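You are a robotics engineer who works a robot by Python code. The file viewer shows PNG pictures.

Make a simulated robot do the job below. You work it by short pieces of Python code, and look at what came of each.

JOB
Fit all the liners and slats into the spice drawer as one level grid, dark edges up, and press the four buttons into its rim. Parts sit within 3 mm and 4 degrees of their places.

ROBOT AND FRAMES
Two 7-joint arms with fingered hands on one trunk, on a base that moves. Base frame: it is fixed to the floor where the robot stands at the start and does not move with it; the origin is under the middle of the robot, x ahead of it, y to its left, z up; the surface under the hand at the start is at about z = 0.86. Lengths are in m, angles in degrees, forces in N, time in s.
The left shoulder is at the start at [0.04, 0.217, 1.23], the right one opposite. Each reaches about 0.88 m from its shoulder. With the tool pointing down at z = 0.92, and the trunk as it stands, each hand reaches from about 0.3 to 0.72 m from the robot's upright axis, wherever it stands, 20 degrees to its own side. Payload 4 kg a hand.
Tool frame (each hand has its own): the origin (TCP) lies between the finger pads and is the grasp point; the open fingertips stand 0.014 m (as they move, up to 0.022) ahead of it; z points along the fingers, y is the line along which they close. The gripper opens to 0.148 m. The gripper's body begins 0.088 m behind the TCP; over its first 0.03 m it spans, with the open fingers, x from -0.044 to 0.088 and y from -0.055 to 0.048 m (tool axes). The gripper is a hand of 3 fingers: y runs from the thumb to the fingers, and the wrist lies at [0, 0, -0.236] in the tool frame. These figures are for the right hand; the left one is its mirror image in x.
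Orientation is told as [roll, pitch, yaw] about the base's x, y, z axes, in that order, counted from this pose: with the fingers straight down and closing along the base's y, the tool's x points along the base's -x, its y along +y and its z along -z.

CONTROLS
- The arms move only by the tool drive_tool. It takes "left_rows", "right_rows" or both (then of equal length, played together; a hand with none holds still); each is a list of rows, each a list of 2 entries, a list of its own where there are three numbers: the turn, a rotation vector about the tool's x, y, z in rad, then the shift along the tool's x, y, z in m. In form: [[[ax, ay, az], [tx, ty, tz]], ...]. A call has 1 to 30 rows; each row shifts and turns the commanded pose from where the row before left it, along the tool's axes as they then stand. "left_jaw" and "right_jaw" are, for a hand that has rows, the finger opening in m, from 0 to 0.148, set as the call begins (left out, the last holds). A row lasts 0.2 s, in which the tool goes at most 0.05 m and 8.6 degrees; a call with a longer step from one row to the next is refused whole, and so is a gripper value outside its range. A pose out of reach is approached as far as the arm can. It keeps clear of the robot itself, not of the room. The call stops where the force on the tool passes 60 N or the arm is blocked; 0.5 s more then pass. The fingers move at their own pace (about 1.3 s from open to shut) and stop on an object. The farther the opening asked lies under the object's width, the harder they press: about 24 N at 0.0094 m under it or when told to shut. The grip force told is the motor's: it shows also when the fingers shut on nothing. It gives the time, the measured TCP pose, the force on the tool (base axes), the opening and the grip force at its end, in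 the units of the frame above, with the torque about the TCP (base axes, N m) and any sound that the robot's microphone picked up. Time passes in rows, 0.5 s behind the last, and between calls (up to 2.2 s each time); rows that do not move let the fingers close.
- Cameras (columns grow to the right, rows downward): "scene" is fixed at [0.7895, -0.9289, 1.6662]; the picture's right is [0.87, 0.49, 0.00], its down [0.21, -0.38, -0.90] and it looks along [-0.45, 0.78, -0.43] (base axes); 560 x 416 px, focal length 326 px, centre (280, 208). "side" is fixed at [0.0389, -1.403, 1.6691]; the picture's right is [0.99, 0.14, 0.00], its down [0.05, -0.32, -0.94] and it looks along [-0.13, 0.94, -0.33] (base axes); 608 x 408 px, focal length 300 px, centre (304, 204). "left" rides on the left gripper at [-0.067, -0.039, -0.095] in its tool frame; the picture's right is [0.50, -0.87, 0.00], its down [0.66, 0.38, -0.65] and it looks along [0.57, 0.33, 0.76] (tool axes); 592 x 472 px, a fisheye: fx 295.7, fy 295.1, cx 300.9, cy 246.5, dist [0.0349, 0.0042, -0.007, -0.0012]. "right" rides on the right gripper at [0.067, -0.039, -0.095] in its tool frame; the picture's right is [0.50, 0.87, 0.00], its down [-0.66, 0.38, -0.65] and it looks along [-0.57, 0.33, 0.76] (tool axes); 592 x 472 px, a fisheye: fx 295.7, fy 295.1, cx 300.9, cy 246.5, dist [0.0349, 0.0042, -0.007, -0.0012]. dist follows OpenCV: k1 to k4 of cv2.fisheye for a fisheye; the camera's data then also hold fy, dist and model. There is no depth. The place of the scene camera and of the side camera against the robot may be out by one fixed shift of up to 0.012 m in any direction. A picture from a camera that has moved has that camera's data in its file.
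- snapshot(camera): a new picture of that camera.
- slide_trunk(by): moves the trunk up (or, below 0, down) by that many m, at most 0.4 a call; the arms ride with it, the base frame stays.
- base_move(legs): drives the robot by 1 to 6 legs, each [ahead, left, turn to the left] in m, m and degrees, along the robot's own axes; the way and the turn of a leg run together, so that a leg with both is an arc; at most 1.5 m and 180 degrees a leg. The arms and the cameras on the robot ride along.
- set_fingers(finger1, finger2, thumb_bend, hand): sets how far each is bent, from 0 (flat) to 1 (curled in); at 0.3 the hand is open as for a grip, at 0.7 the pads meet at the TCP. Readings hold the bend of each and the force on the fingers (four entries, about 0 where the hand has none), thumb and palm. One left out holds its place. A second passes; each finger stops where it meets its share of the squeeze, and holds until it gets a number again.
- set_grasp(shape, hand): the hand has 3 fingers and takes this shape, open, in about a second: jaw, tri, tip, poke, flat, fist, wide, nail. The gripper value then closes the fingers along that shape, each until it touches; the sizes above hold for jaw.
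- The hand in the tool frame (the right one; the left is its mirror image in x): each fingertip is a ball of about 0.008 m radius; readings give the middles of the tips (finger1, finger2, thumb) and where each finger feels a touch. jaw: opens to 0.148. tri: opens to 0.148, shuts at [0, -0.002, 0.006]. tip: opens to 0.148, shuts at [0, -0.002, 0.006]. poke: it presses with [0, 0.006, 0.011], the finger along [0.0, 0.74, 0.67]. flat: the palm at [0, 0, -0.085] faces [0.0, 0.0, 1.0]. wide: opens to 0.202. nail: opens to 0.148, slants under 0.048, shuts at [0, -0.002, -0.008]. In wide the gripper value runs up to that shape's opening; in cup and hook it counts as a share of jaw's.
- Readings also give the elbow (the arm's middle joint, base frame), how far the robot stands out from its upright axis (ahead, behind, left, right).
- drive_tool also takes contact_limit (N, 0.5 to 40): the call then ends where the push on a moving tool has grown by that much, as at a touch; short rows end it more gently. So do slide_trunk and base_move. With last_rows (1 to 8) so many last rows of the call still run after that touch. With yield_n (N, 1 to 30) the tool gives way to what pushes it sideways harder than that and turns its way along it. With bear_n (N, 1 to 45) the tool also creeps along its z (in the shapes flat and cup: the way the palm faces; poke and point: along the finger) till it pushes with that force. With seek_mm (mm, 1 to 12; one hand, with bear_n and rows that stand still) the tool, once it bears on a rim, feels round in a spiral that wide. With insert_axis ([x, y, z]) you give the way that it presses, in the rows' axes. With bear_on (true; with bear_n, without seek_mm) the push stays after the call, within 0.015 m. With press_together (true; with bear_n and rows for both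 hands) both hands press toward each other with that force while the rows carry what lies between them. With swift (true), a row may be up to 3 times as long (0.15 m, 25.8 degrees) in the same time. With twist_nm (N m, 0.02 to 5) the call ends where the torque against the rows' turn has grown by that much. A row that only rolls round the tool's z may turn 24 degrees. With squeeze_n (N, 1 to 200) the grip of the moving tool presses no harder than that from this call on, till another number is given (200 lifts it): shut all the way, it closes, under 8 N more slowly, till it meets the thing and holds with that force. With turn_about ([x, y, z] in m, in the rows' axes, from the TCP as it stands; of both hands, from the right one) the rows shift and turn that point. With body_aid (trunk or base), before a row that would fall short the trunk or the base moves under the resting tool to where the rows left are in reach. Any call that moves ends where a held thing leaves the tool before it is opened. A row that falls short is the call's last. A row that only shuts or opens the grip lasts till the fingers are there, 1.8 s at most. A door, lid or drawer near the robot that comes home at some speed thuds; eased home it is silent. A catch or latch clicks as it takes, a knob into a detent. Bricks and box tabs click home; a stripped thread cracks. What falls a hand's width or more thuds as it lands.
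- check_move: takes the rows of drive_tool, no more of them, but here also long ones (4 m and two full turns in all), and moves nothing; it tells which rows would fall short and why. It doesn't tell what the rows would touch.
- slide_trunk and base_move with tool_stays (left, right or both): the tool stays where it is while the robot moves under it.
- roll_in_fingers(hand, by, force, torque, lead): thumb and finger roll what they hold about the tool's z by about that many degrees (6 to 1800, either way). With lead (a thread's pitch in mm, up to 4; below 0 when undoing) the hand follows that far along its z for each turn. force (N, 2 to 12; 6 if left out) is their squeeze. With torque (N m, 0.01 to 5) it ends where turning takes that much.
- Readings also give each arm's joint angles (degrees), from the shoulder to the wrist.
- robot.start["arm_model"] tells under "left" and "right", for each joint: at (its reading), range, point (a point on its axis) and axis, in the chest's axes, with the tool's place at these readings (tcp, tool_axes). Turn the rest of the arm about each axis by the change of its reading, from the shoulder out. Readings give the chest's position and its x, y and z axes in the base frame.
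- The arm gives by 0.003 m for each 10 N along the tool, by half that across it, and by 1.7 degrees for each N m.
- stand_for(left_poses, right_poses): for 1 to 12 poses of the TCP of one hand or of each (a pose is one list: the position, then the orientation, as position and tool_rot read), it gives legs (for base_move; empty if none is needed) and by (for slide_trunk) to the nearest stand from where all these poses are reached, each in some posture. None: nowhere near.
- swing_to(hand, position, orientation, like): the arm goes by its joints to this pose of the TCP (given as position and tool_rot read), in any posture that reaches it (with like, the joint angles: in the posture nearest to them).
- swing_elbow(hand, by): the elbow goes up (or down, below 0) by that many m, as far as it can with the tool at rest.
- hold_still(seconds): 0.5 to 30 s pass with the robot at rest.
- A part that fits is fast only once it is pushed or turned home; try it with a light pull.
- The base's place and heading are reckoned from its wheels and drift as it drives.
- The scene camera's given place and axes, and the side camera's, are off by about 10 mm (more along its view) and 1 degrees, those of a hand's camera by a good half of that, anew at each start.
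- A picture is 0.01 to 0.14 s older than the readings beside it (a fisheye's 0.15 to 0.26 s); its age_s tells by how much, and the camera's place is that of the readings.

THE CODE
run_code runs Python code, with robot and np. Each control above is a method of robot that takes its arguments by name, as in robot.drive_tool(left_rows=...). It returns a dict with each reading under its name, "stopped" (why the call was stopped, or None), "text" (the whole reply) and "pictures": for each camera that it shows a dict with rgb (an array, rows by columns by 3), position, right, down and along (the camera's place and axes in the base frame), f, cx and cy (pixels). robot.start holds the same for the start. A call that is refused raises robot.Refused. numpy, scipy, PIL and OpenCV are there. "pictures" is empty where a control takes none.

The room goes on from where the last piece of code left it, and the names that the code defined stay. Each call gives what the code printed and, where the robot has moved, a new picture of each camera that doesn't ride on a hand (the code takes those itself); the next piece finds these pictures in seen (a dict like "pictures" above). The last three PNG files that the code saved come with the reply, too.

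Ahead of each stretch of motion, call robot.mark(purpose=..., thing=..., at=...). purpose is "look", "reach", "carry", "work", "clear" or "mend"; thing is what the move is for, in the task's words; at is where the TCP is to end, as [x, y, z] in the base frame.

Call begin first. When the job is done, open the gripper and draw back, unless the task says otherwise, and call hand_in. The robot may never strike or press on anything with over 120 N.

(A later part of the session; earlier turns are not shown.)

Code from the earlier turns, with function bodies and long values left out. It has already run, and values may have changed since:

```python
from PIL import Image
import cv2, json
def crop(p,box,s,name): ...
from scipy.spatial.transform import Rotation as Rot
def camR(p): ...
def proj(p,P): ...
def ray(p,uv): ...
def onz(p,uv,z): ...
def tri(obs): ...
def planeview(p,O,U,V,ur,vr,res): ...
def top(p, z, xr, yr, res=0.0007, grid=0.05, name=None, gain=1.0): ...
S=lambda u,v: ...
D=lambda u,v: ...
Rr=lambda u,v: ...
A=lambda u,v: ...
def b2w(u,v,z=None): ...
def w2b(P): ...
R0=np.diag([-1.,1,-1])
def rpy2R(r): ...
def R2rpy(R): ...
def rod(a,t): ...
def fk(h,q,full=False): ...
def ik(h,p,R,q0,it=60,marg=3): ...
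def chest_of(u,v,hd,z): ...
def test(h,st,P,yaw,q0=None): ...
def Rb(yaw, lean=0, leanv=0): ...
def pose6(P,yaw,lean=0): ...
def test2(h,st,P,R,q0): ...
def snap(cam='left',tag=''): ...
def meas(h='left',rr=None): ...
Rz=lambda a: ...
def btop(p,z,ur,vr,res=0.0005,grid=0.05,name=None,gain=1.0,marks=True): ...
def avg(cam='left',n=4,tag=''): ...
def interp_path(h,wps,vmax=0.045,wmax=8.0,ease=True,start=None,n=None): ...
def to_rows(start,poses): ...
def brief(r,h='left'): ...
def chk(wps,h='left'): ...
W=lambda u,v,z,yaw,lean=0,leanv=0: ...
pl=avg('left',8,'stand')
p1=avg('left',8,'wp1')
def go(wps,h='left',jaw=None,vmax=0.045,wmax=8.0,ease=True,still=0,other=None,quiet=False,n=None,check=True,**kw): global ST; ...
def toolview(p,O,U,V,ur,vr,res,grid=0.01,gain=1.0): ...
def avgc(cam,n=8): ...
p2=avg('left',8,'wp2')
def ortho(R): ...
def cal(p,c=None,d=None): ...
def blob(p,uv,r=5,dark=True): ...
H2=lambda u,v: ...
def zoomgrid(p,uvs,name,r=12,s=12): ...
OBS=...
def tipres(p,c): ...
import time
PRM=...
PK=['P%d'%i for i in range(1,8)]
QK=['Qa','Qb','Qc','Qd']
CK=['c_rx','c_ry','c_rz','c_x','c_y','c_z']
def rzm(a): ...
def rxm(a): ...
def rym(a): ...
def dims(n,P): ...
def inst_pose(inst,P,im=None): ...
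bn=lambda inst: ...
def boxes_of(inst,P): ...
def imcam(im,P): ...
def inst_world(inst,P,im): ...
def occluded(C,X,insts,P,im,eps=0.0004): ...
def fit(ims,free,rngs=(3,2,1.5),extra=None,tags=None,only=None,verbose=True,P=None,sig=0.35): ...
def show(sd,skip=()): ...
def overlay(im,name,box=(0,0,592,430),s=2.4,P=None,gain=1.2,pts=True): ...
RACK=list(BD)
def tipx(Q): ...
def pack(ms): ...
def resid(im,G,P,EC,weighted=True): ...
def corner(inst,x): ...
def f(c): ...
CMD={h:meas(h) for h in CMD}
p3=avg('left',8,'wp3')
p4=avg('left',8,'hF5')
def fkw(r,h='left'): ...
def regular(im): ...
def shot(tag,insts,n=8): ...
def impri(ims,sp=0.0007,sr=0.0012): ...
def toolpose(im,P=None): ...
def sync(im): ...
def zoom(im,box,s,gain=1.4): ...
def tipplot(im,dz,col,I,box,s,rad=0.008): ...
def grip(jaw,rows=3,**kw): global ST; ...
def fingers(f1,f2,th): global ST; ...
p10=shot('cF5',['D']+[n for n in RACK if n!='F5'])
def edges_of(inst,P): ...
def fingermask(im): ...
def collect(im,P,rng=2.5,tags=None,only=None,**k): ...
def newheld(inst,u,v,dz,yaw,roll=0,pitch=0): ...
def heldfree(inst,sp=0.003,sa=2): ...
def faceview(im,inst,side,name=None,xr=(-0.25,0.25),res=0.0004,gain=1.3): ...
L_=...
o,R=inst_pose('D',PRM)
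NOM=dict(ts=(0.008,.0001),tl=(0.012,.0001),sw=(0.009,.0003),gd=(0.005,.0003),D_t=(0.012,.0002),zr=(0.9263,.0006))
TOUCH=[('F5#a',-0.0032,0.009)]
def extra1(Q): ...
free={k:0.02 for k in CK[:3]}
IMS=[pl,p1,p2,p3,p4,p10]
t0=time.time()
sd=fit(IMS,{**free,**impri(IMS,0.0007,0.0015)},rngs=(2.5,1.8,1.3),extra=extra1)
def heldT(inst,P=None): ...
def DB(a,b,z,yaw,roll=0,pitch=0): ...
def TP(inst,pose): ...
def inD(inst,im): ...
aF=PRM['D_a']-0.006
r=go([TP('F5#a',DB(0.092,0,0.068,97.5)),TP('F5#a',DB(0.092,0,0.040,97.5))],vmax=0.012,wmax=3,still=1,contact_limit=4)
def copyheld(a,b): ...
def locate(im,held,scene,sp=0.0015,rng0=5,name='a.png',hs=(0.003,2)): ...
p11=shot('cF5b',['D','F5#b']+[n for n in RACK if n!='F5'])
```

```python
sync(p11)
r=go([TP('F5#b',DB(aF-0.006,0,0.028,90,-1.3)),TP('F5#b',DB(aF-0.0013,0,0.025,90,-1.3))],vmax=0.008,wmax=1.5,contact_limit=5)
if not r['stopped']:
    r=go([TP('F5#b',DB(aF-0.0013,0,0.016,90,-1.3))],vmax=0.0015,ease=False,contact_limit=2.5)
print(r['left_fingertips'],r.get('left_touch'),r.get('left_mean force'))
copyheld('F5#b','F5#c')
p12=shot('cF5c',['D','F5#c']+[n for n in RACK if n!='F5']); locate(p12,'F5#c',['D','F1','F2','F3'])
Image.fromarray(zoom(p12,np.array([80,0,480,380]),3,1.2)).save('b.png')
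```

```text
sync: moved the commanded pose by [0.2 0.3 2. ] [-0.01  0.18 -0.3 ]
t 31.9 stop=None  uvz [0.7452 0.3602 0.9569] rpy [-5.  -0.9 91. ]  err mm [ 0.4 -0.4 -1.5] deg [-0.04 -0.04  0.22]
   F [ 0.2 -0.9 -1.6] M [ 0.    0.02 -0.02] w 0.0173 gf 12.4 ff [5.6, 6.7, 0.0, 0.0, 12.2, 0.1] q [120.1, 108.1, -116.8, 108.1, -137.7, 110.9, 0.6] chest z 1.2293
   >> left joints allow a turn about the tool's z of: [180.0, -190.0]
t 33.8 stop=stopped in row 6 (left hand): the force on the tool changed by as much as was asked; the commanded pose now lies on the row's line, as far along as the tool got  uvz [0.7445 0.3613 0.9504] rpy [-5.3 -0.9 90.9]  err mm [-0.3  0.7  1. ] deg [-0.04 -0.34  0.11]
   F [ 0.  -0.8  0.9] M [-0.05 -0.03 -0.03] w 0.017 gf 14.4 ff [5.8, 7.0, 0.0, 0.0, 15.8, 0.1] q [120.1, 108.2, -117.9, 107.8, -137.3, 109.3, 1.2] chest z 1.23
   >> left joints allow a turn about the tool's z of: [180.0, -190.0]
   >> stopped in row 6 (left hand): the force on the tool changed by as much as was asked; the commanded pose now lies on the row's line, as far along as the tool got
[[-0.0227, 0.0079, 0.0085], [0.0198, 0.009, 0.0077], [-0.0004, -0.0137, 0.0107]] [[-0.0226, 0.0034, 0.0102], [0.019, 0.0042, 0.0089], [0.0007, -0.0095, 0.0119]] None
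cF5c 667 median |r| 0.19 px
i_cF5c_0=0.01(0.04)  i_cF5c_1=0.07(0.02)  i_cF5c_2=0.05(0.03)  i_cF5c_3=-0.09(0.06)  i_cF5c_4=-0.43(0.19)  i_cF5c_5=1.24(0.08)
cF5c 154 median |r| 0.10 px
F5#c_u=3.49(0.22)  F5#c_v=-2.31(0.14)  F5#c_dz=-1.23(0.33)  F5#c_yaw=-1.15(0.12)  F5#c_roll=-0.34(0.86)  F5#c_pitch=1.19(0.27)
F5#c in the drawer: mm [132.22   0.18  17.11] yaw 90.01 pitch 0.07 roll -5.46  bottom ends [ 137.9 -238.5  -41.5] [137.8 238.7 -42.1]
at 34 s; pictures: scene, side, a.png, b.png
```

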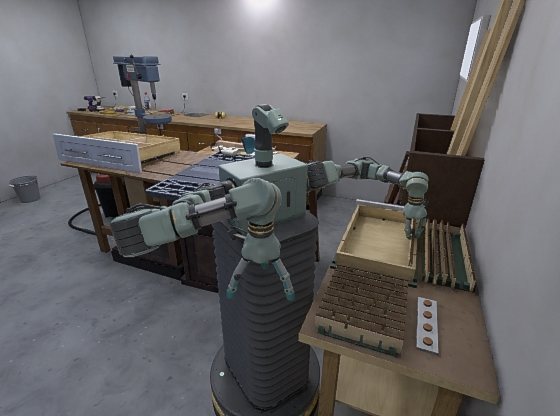

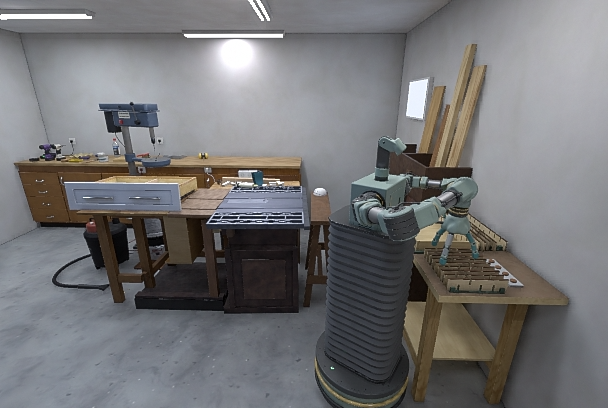

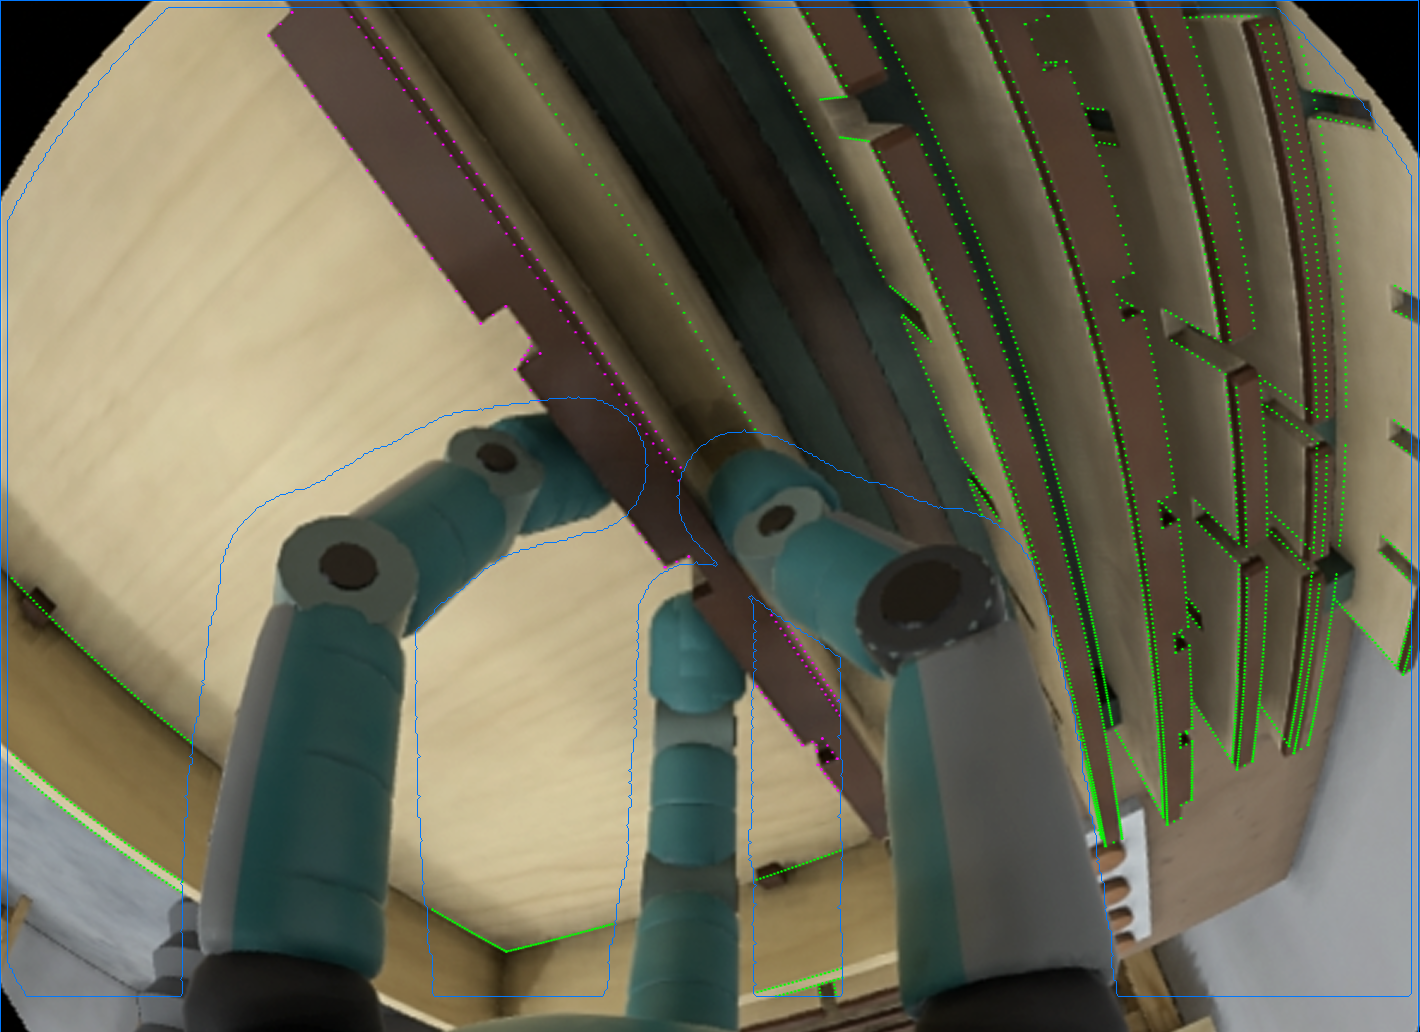

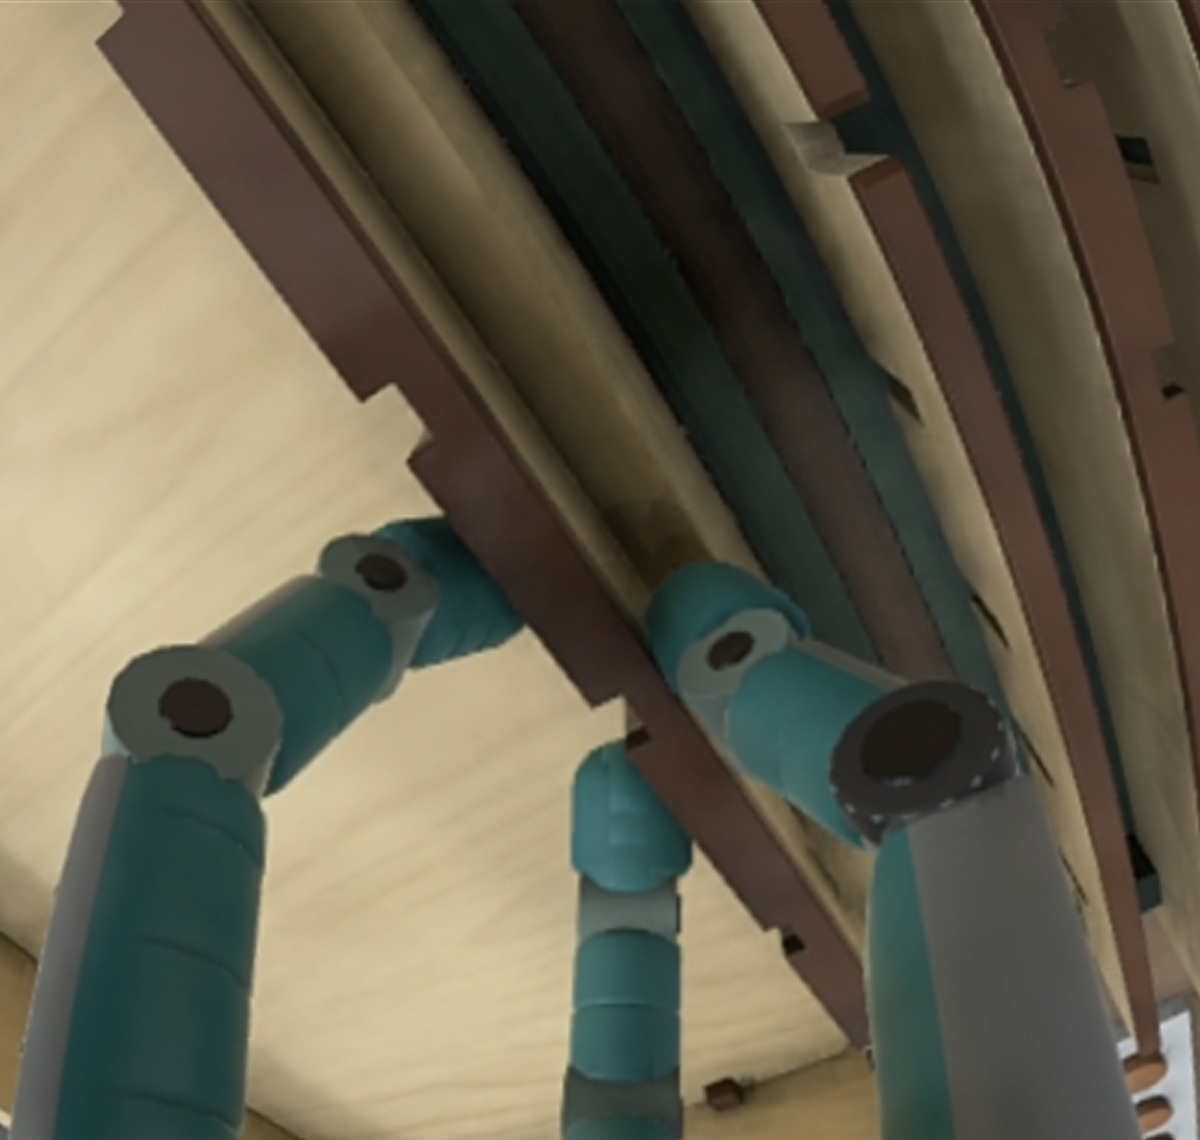

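```python
robot.mark(purpose='clear',thing='long liner',at=list(b2w(0.75,0.362,0.99)))
r=grip(0.04,3)
def newin(inst,a,b,yaw,z=-0.0004):
    o,R=DB(a,b,z,yaw); q=w2b(o); newheld(inst,q[0],q[1],q[2],yaw+PRM['D_yaw'])
newin('F5@',aF,0,90)
p13=shot('dF5',['D','F5@']+[n for n in RACK if n!='F5'])
Image.fromarray(zoom(p13,np.array([0,0,592,430]),2.3,1.2)).save('b.png')
locate(p13,None,['D','F1','F2','F3'],name=None)
sd=fit([p13],heldfree('F5@',0.002,0.5),rngs=(5,3,2,1.3),only=['F5@']); show(sd); inD('F5@',p13); overlay(p13,'a.png');
```

```text
t 36.6 stop=None  uvz [0.7463 0.3614 0.9494] rpy [-5.1 -0.8 91. ]  err mm [ 1.8  0.1 -1. ] deg [-0.1  0.2  0.1]
   F [ 0.2 -0.   0. ] M [ 0.02 -0.   -0.02] w 0.0394 gf 0.1 ff [0.0, 0.0, 0.0, 0.0, 0.0, 0.0] q [120.1, 108.1, -118.2, 107.8, -137.2, 109.0, 1.5] chest z 1.23
   >> left joints allow a turn about the tool's z of: [180.0, -190.0]
   tips [[-0.0255, 0.0137, 0.0062], [0.0248, 0.0139, 0.0058], [0.0003, -0.0282, 0.006]] touch None mean F [ 0.04 -0.42  0.49]
dF5 684 median |r| 0.20 px
i_dF5_0=0.12(0.04)  i_dF5_1=0.09(0.02)  i_dF5_2=-0.04(0.03)  i_dF5_3=-0.68(0.05)  i_dF5_4=-1.26(0.18)  i_dF5_5=0.69(0.06)
dF5 82 median |r| 0.10 px
F5@_u=748.84(0.26)  F5@_v=365.16(0.30)  F5@_dz=932.97(1.13)  F5@_yaw=89.65(0.11)  F5@_roll=-0.01(0.97)  F5@_pitch=0.12(0.46)
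F5@ in the drawer: mm [133.73   0.89   0.19] yaw 89.96 pitch 0.12 roll -0.01  bottom ends [ 133.6 -237.8  -58.5] [133.9 239.4 -59.5]
at 37 s; pictures: scene, side, b.png, a.png
```

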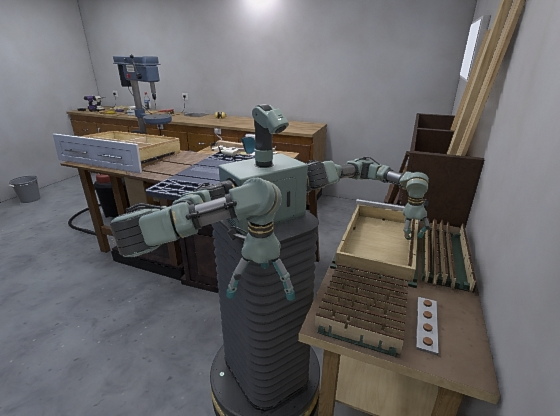

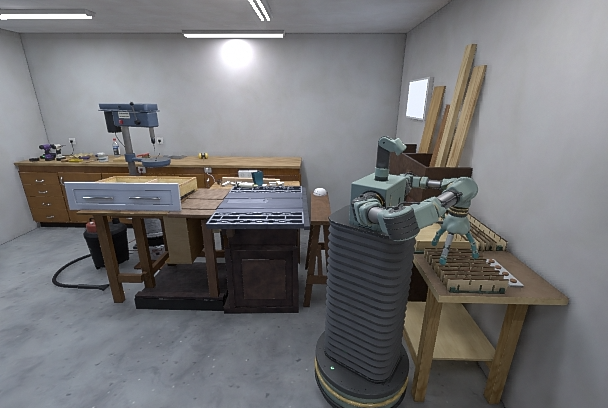

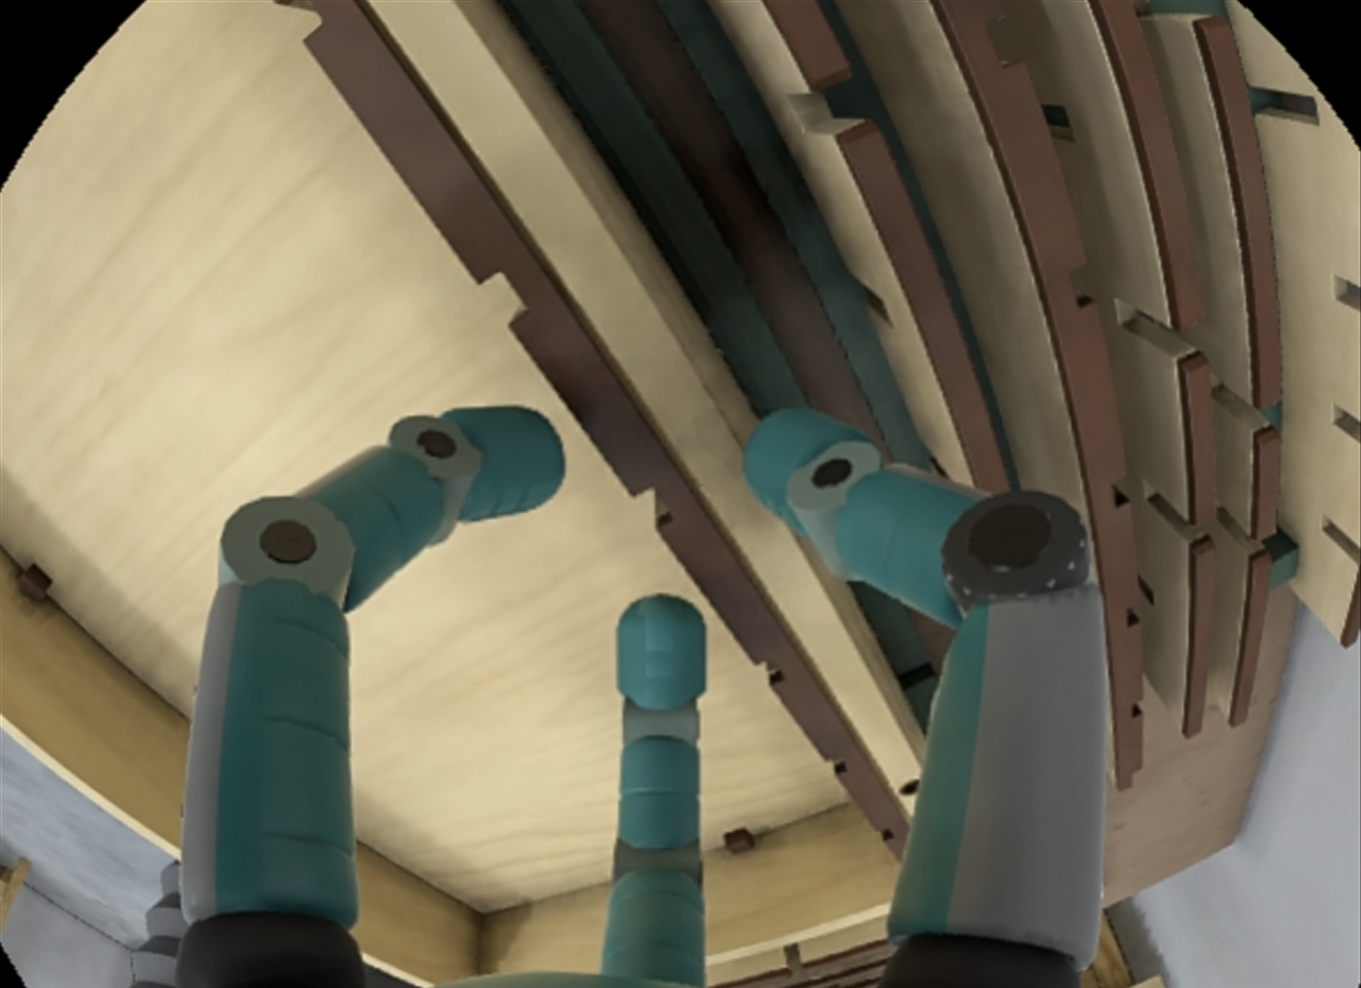

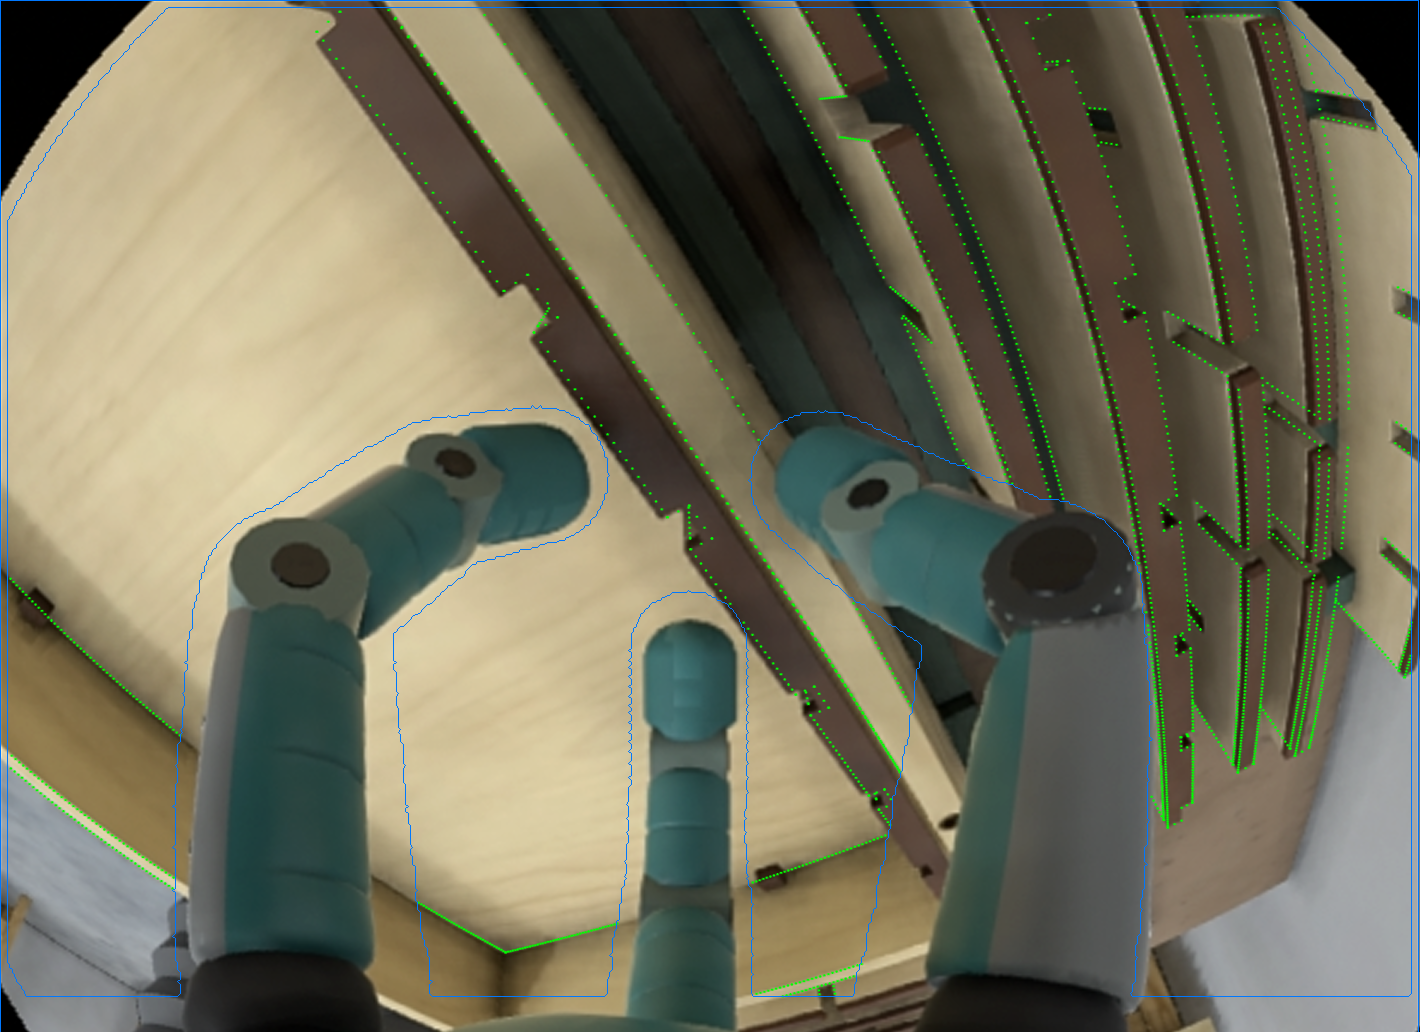

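```python
newin('F5@',aF-0.0018,0,90)
fr=heldfree('F5@',0.003,0.5); fr['F5@_roll']=0.1
sd=fit([p13],fr,rngs=(4,3,2,1.3),only=['F5@']); show(sd); inD('F5@',p13)
def dview(im,z,ar,br,res=0.0002,grid=0.01,name=None,gain=1.2):
    o,R=inst_pose('D',PRM); I=planeview(imcam(im,PRM),o+[0,0,z],R[:,1],R[:,0],(br[1],br[0]),(ar[1],ar[0]),res); I=np.ascontiguousarray(np.clip(I.astype(float)*gain,0,255).astype(np.uint8))
    for x in np.arange(np.ceil(ar[0]/grid)*grid,ar[1],grid):
        v=int(round((ar[1]-x)/res)); cv2.line(I,(0,v),(12,v),(255,255,0),1); cv2.putText(I,'%d'%round(x*1e3),(14,v+4),0,0.4,(255,0,0),1)
    for y in np.arange(np.ceil(br[0]/grid)*grid,br[1],grid):
        u=int(round((br[1]-y)/res)); cv2.line(I,(u,0),(u,12),(255,255,0),1); cv2.putText(I,'%d'%round(y*1e3),(u-12,24),0,0.4,(255,0,0),1)
    if name: Image.fromarray(I).save(name)
    return I
a=dview(p13,0,(0.115,0.16),(-0.05,0.12),0.00012); b=dview(p13,0,(0.115,0.16),(-0.22,-0.05),0.00012); Image.fromarray(np.vstack([a[:,:1416],b[:,:1416]])).save('a.png')
```

```text
dF5 114 median |r| 0.08 px
F5@_u=745.81(0.13)  F5@_v=362.66(0.37)  F5@_dz=928.57(0.37)  F5@_yaw=89.75(0.08)  F5@_roll=-0.01(0.10)  F5@_pitch=0.80(0.24)
F5@ in the drawer: mm [130.71  -1.63  -4.21] yaw 90.06 pitch 0.80 roll -0.01  bottom ends [ 131.  -241.   -60.1] [130.5 236.1 -66.8]
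at 37 s; pictures: a.png
```

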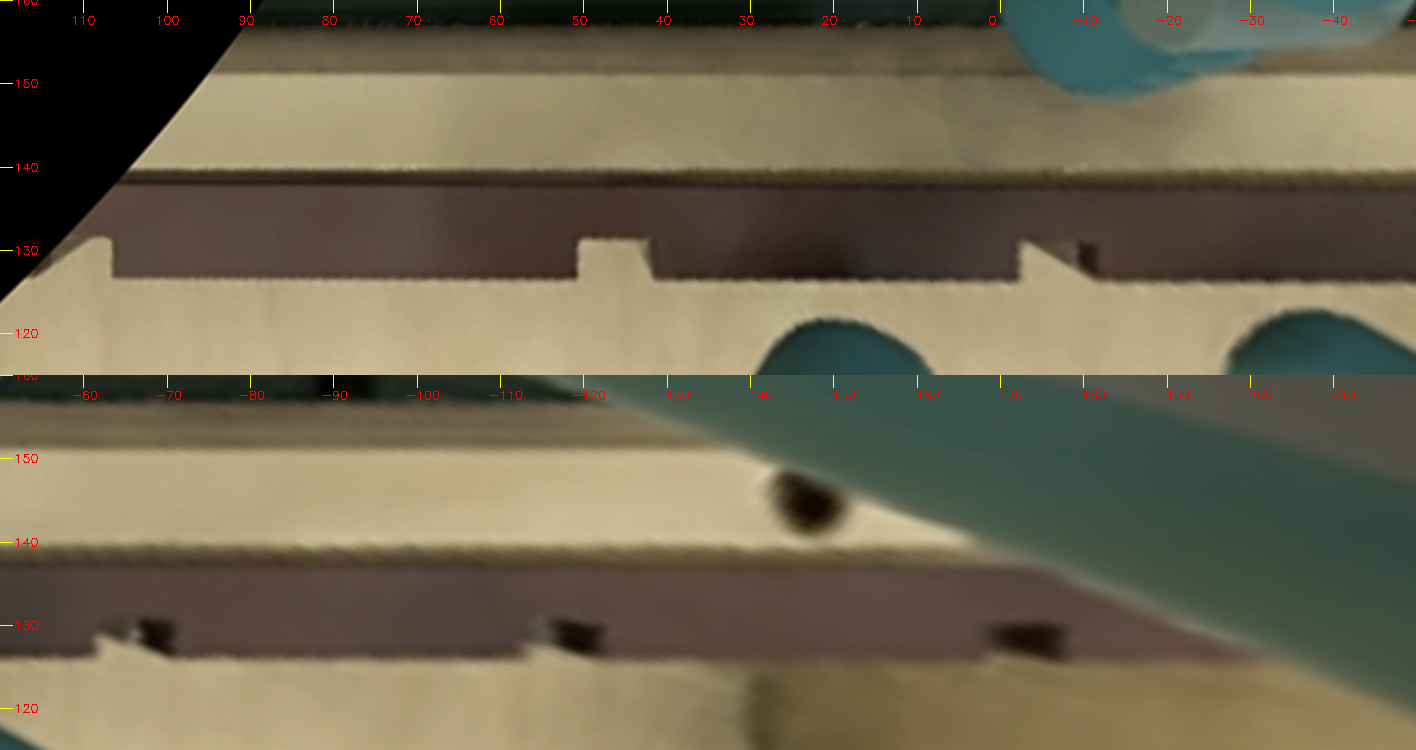

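```python
def DT(a,b,z,yaw,lean=0):
    o,R=inst_pose('D',PRM); return o+R@np.array([a,b,z]),Rb(yaw+PRM['D_yaw'],lean)
sync(p13)
robot.mark(purpose='work',thing='long liner, pinched against the drawer wall',at=list(DT(0.1315,-0.004,-0.014,90)[0]))
r=go([DT(0.1305,-0.004,0.016,90,2),DT(0.1305,-0.004,-0.014,90,0)],jaw=0.051,vmax=0.006,wmax=1.5,contact_limit=5)
if not r['stopped']:
    r=go([DT(0.1327,-0.004,-0.014,90,0)],n=3,ease=False,still=2,jaw=0.031); print(r['left_fingertips'],r.get('left_touch'),r.get('left_mean force'))
p14=shot('sF5',['D','F5@']+[n for n in RACK if n!='F5'])
locate(p14,None,['D','F1','F2','F3'],name=None)
Image.fromarray(zoom(p14,np.array([0,0,592,430]),2.3,1.2)).save('b.png')
a=dview(p14,0,(0.115,0.16),(-0.05,0.12),0.00012); b=dview(p14,0,(0.115,0.16),(-0.22,-0.05),0.00012); Image.fromarray(np.vstack([a[:,:1416],b[:,:1416]])).save('a.png')
```

```text
sync: moved the commanded pose by [ 0.8 -0.6 -0.7] [0.11 0.27 0.07]
t 39.0 stop=None  uvz [0.7452 0.3593 0.9187] rpy [ 0.   0.  89.6]  err mm [-0.4 -1.  -0.1] deg [ 0.   -0.   -0.09]
   F [-0.5 -1.4 -0.4] M [-0.01  0.01  0.02] w 0.0488 gf 0.1 ff [0.0, 0.1, 0.0, 0.1, 0.0, 0.0] q [119.5, 104.9, -124.7, 101.8, -130.7, 103.3, 0.8] chest z 1.2305
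   >> left joints allow a turn about the tool's z of: [180.0, -190.0]
t 41.0 stop=None  uvz [0.7495 0.3609 0.9186] rpy [-0.1  0.  89.6]  err mm [ 1.7  0.6 -0.2] deg [-0.   -0.1  -0.09]
   F [ 2.2 -0.1  1.3] M [ 0.02 -0.04 -0.01] w 0.0318 gf 0.0 ff [0.2, 0.2, 0.0, 0.0, 3.3, 0.0] q [119.6, 104.4, -124.8, 101.2, -130.4, 102.9, 0.7] chest z 1.2305
   >> left joints allow a turn about the tool's z of: [180.0, -190.0]
[[-0.0256, 0.0132, 0.0068], [0.0241, 0.0128, 0.0072], [0.0001, -0.0251, 0.007]] [None, [0.0236, 0.0042, 0.0071], [0.0001, -0.0188, 0.0075]] [1.71, 0.01, 0.79]
sF5 681 median |r| 0.19 px
i_sF5_0=0.05(0.03)  i_sF5_1=0.05(0.02)  i_sF5_2=-0.08(0.02)  i_sF5_3=-0.40(0.04)  i_sF5_4=-1.09(0.16)  i_sF5_5=0.32(0.05)
at 41 s; pictures: scene, side, b.png, a.png
```

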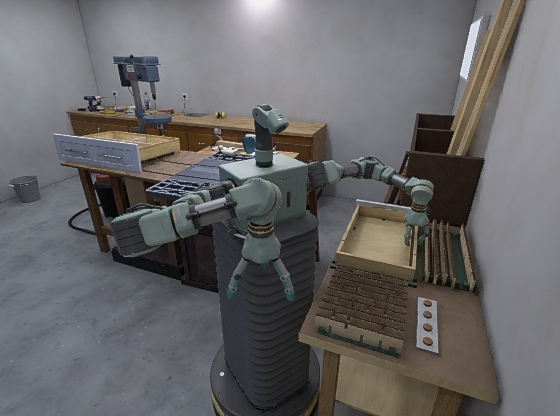

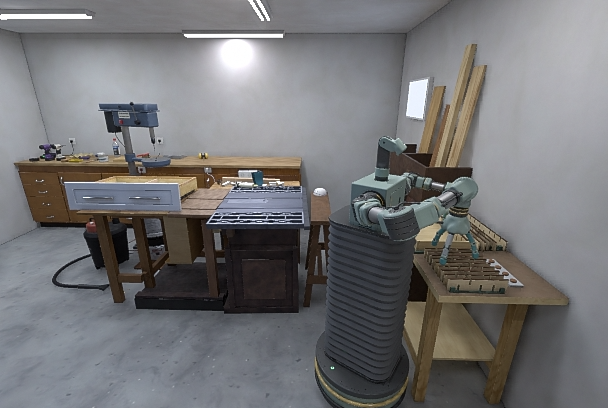

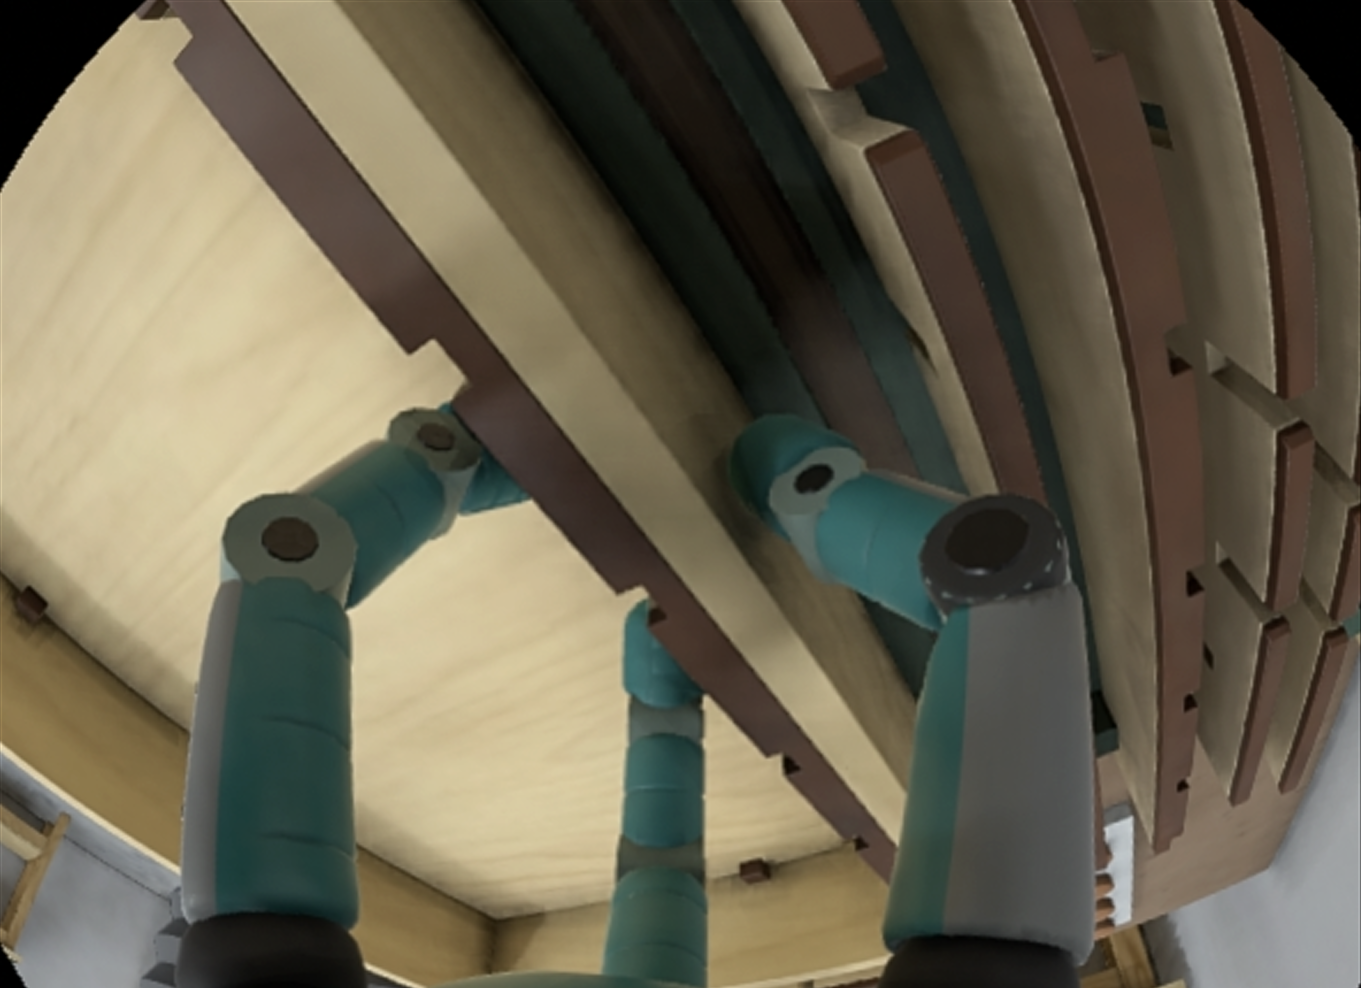

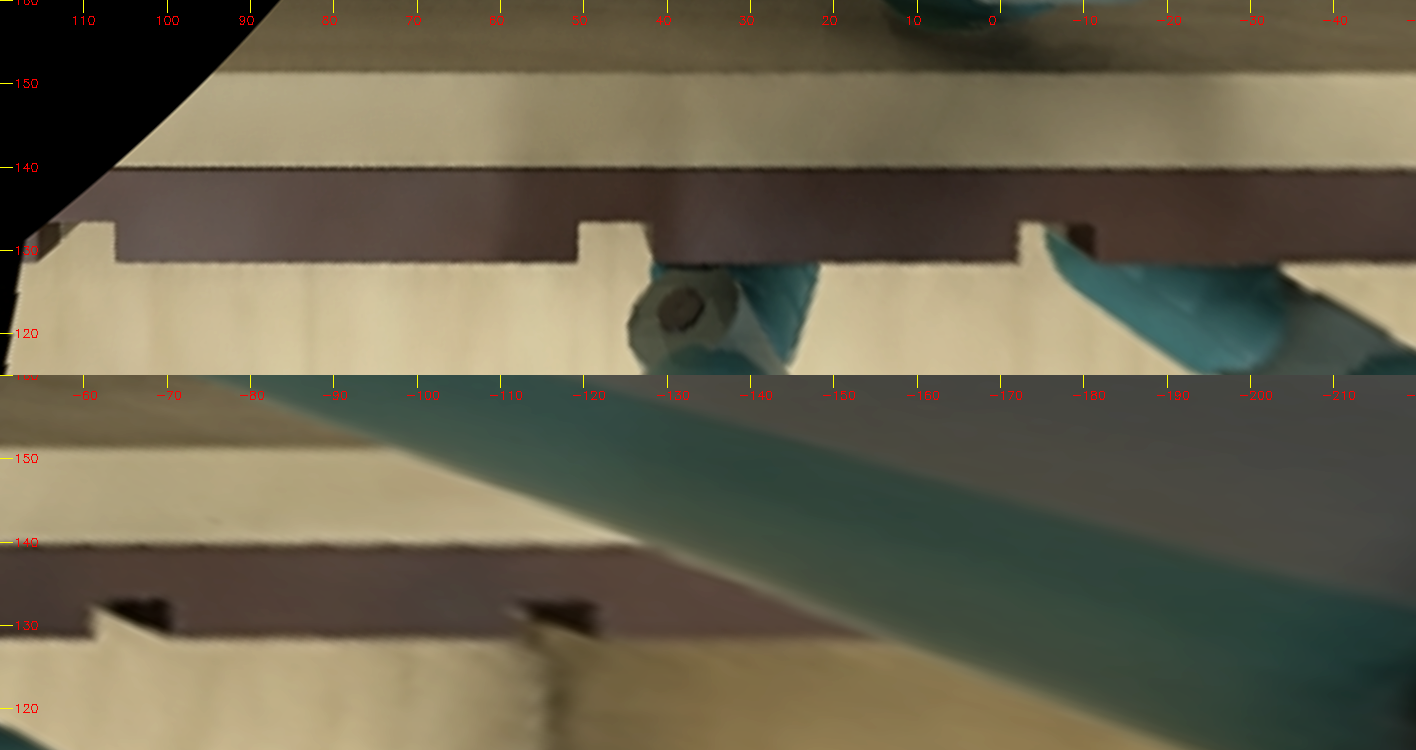

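```python
r=go([DT(0.1335,-0.004,-0.014,90,0)],n=1,ease=False,still=4,jaw=0.022,squeeze_n=12); print(r['left_fingertips'],r.get('left_touch'),r.get('left_mean force'))
p15=shot('sF5b',['D','F5@']+[n for n in RACK if n!='F5'])
locate(p15,None,['D','F1','F2','F3'],name=None)
a=dview(p15,0,(0.115,0.16),(-0.05,0.12),0.00012); b=dview(p15,0,(0.115,0.16),(-0.22,-0.05),0.00012); Image.fromarray(np.vstack([a[:,:1416],b[:,:1416]])).save('a.png')
```

```text
t 47.0 stop=None  uvz [0.749  0.3599 0.9178] rpy [ 0.   0.  89.6]  err mm [ 0.4 -0.3 -1. ] deg [ 0.    0.   -0.09]
   F [-2.  -0.2 -0.8] M [-0.   -0.01  0.02] w 0.0288 gf 12.7 ff [8.7, 9.1, 0.0, 0.1, 15.2, 0.0] q [119.6, 104.3, -125.1, 100.9, -130.2, 102.7, 0.8] chest z 1.2305
   >> left joints allow a turn about the tool's z of: [180.0, -190.0]
[[-0.0136, 0.0101, 0.0033], [0.0127, 0.0098, 0.004], [-0.0011, -0.0247, 0.0059]] [[-0.0145, 0.0051, 0.0038], [0.0131, 0.0055, 0.0037], [-0.0001, -0.0184, 0.0066]] [-2.13, -0.61, -0.42]
sF5b 685 median |r| 0.18 px
i_sF5b_0=0.05(0.03)  i_sF5b_1=0.06(0.02)  i_sF5b_2=-0.03(0.02)  i_sF5b_3=-0.70(0.04)  i_sF5b_4=-0.56(0.16)  i_sF5b_5=1.06(0.05)
at 47 s; pictures: scene, side, a.png
```

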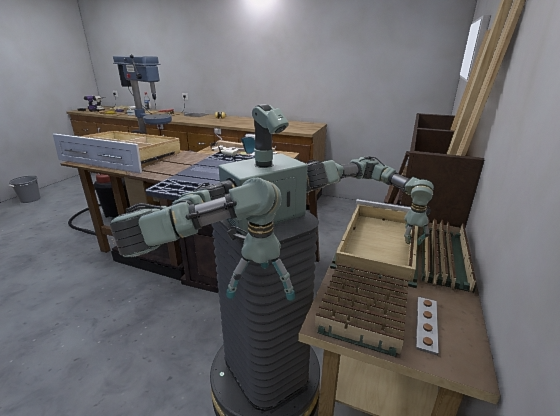

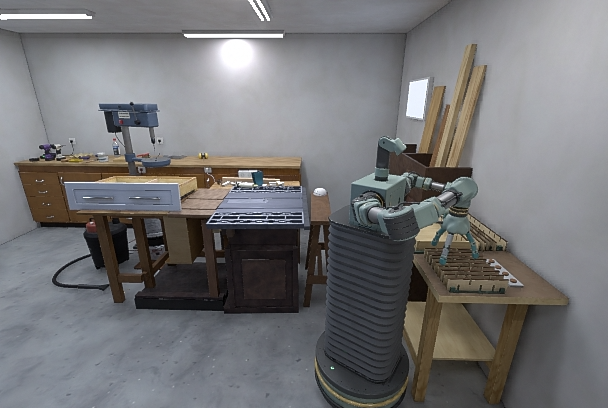

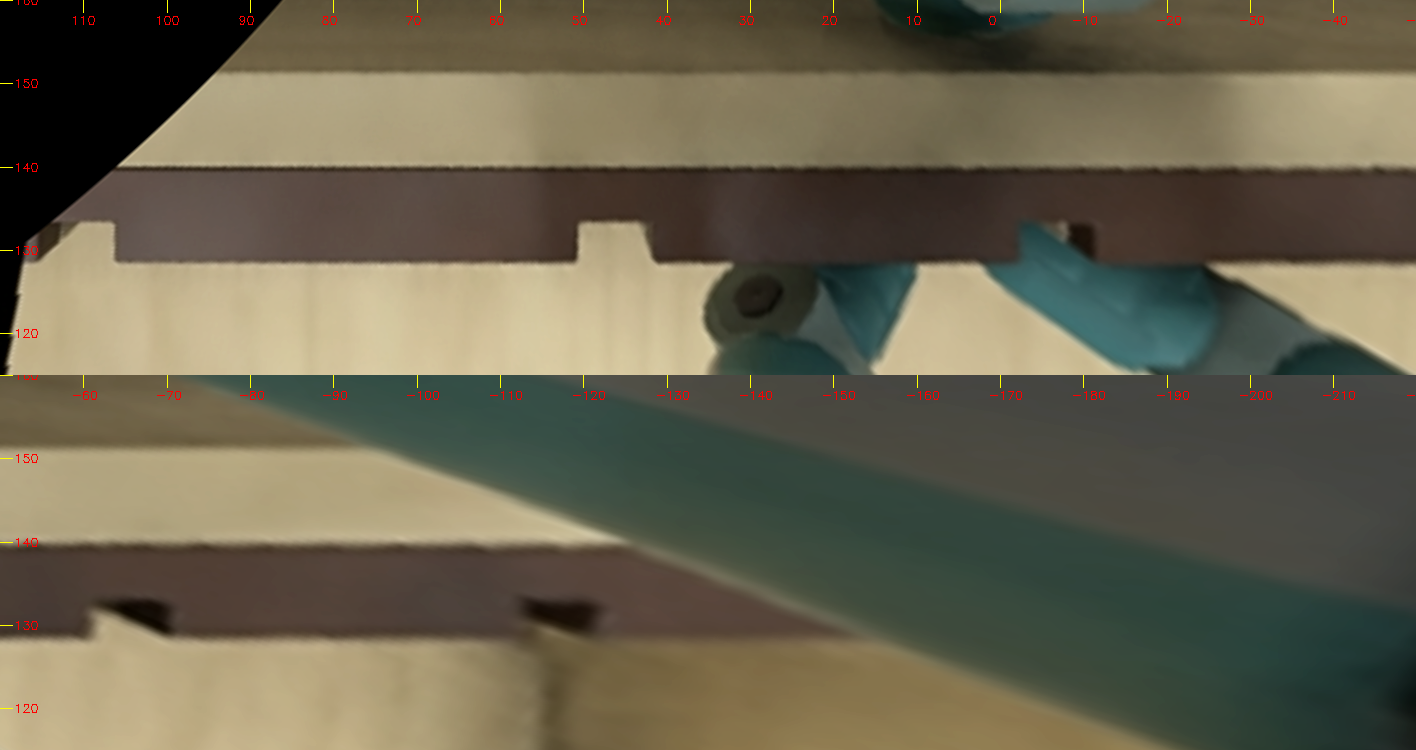

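```python
sync(p15)
robot.mark(purpose='clear',thing='long liner',at=list(DT(0.1325,-0.004,0.03,90)[0]))
r=go([DT(0.1325,-0.004,-0.0135,90),DT(0.1315,-0.004,0.028,90)],jaw=0.046,vmax=0.012,squeeze_n=200,n=5)
p16=shot('uF5',['D','F5@']+[n for n in RACK if n!='F5'])
robot.mark(purpose='reach',thing='second long liner',at=list(b2w(0.841,0.3665,0.9235)))
r=go([W(0.79,0.364,0.968,89.7),W(0.841,0.3665,0.957,89.7)],jaw=0.026,vmax=0.03)
p17=shot('hF2',['D','F5@']+[n for n in RACK if n!='F5'])
locate(p16,None,['D','F1','F2','F3'],name=None)
a=dview(p16,0,(0.115,0.16),(-0.05,0.12),0.00012); b=dview(p16,0,(0.115,0.16),(-0.22,-0.05),0.00012); Image.fromarray(np.vstack([a[:,:1416],b[:,:1416]])).save('b.png')
locate(p17,None,['D','F1','F2','F3']); sync(p17); print(w2b(CMD['left'][0]))
```

```text
sync: moved the commanded pose by [ 0.   0.  -0.4] [ 0.1   0.02 -0.11]
t 49.0 stop=None  uvz [0.7468 0.3613 0.96  ] rpy [-0.1  0.  89.6]  err mm [ 0.2  1.  -0.8] deg [-0.   -0.1  -0.09]
   F [-0.2  0.3  0.6] M [-0.03 -0.01  0.  ] w 0.0462 gf 0.1 ff [0.0, 0.1, 0.0, 0.0, 0.0, 0.0] q [117.8, 104.6, -115.4, 102.9, -133.7, 113.5, -4.2] chest z 1.2298
   >> left joints allow a turn about the tool's z of: [170.0, -200.0]
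t 50.6 stop=None  uvz [0.8412 0.367  0.9557] rpy [ 0.1  0.  89.6]  err mm [ 0.2  0.5 -1.3] deg [ 0.   0.1 -0.1]
   F [-0.2  0.3  0. ] M [ 0.01 -0.01 -0.03] w 0.024 gf 0.0 ff [0.1, 0.0, 0.1, 0.1, 0.0, 0.0] q [114.5, 89.0, -121.9, 77.3, -118.6, 99.6, -8.9] chest z 1.229
   >> left joints allow a turn about the tool's z of: [160.0, -180.0]
uF5 646 median |r| 0.19 px
i_uF5_0=0.04(0.03)  i_uF5_1=0.04(0.02)  i_uF5_2=0.01(0.03)  i_uF5_3=-0.22(0.06)  i_uF5_4=-1.46(0.22)  i_uF5_5=0.34(0.07)
hF2 662 median |r| 0.18 px
i_hF2_0=0.08(0.03)  i_hF2_1=0.13(0.02)  i_hF2_2=-0.00(0.03)  i_hF2_3=-0.35(0.04)  i_hF2_4=-0.48(0.14)  i_hF2_5=1.36(0.09)
sync: moved the commanded pose by [-0.2  0.5  0.3] [ 0.12  0.21 -0.09]
[0.8408 0.367  0.9573]
at 51 s; pictures: scene, side, b.png, a.png
```

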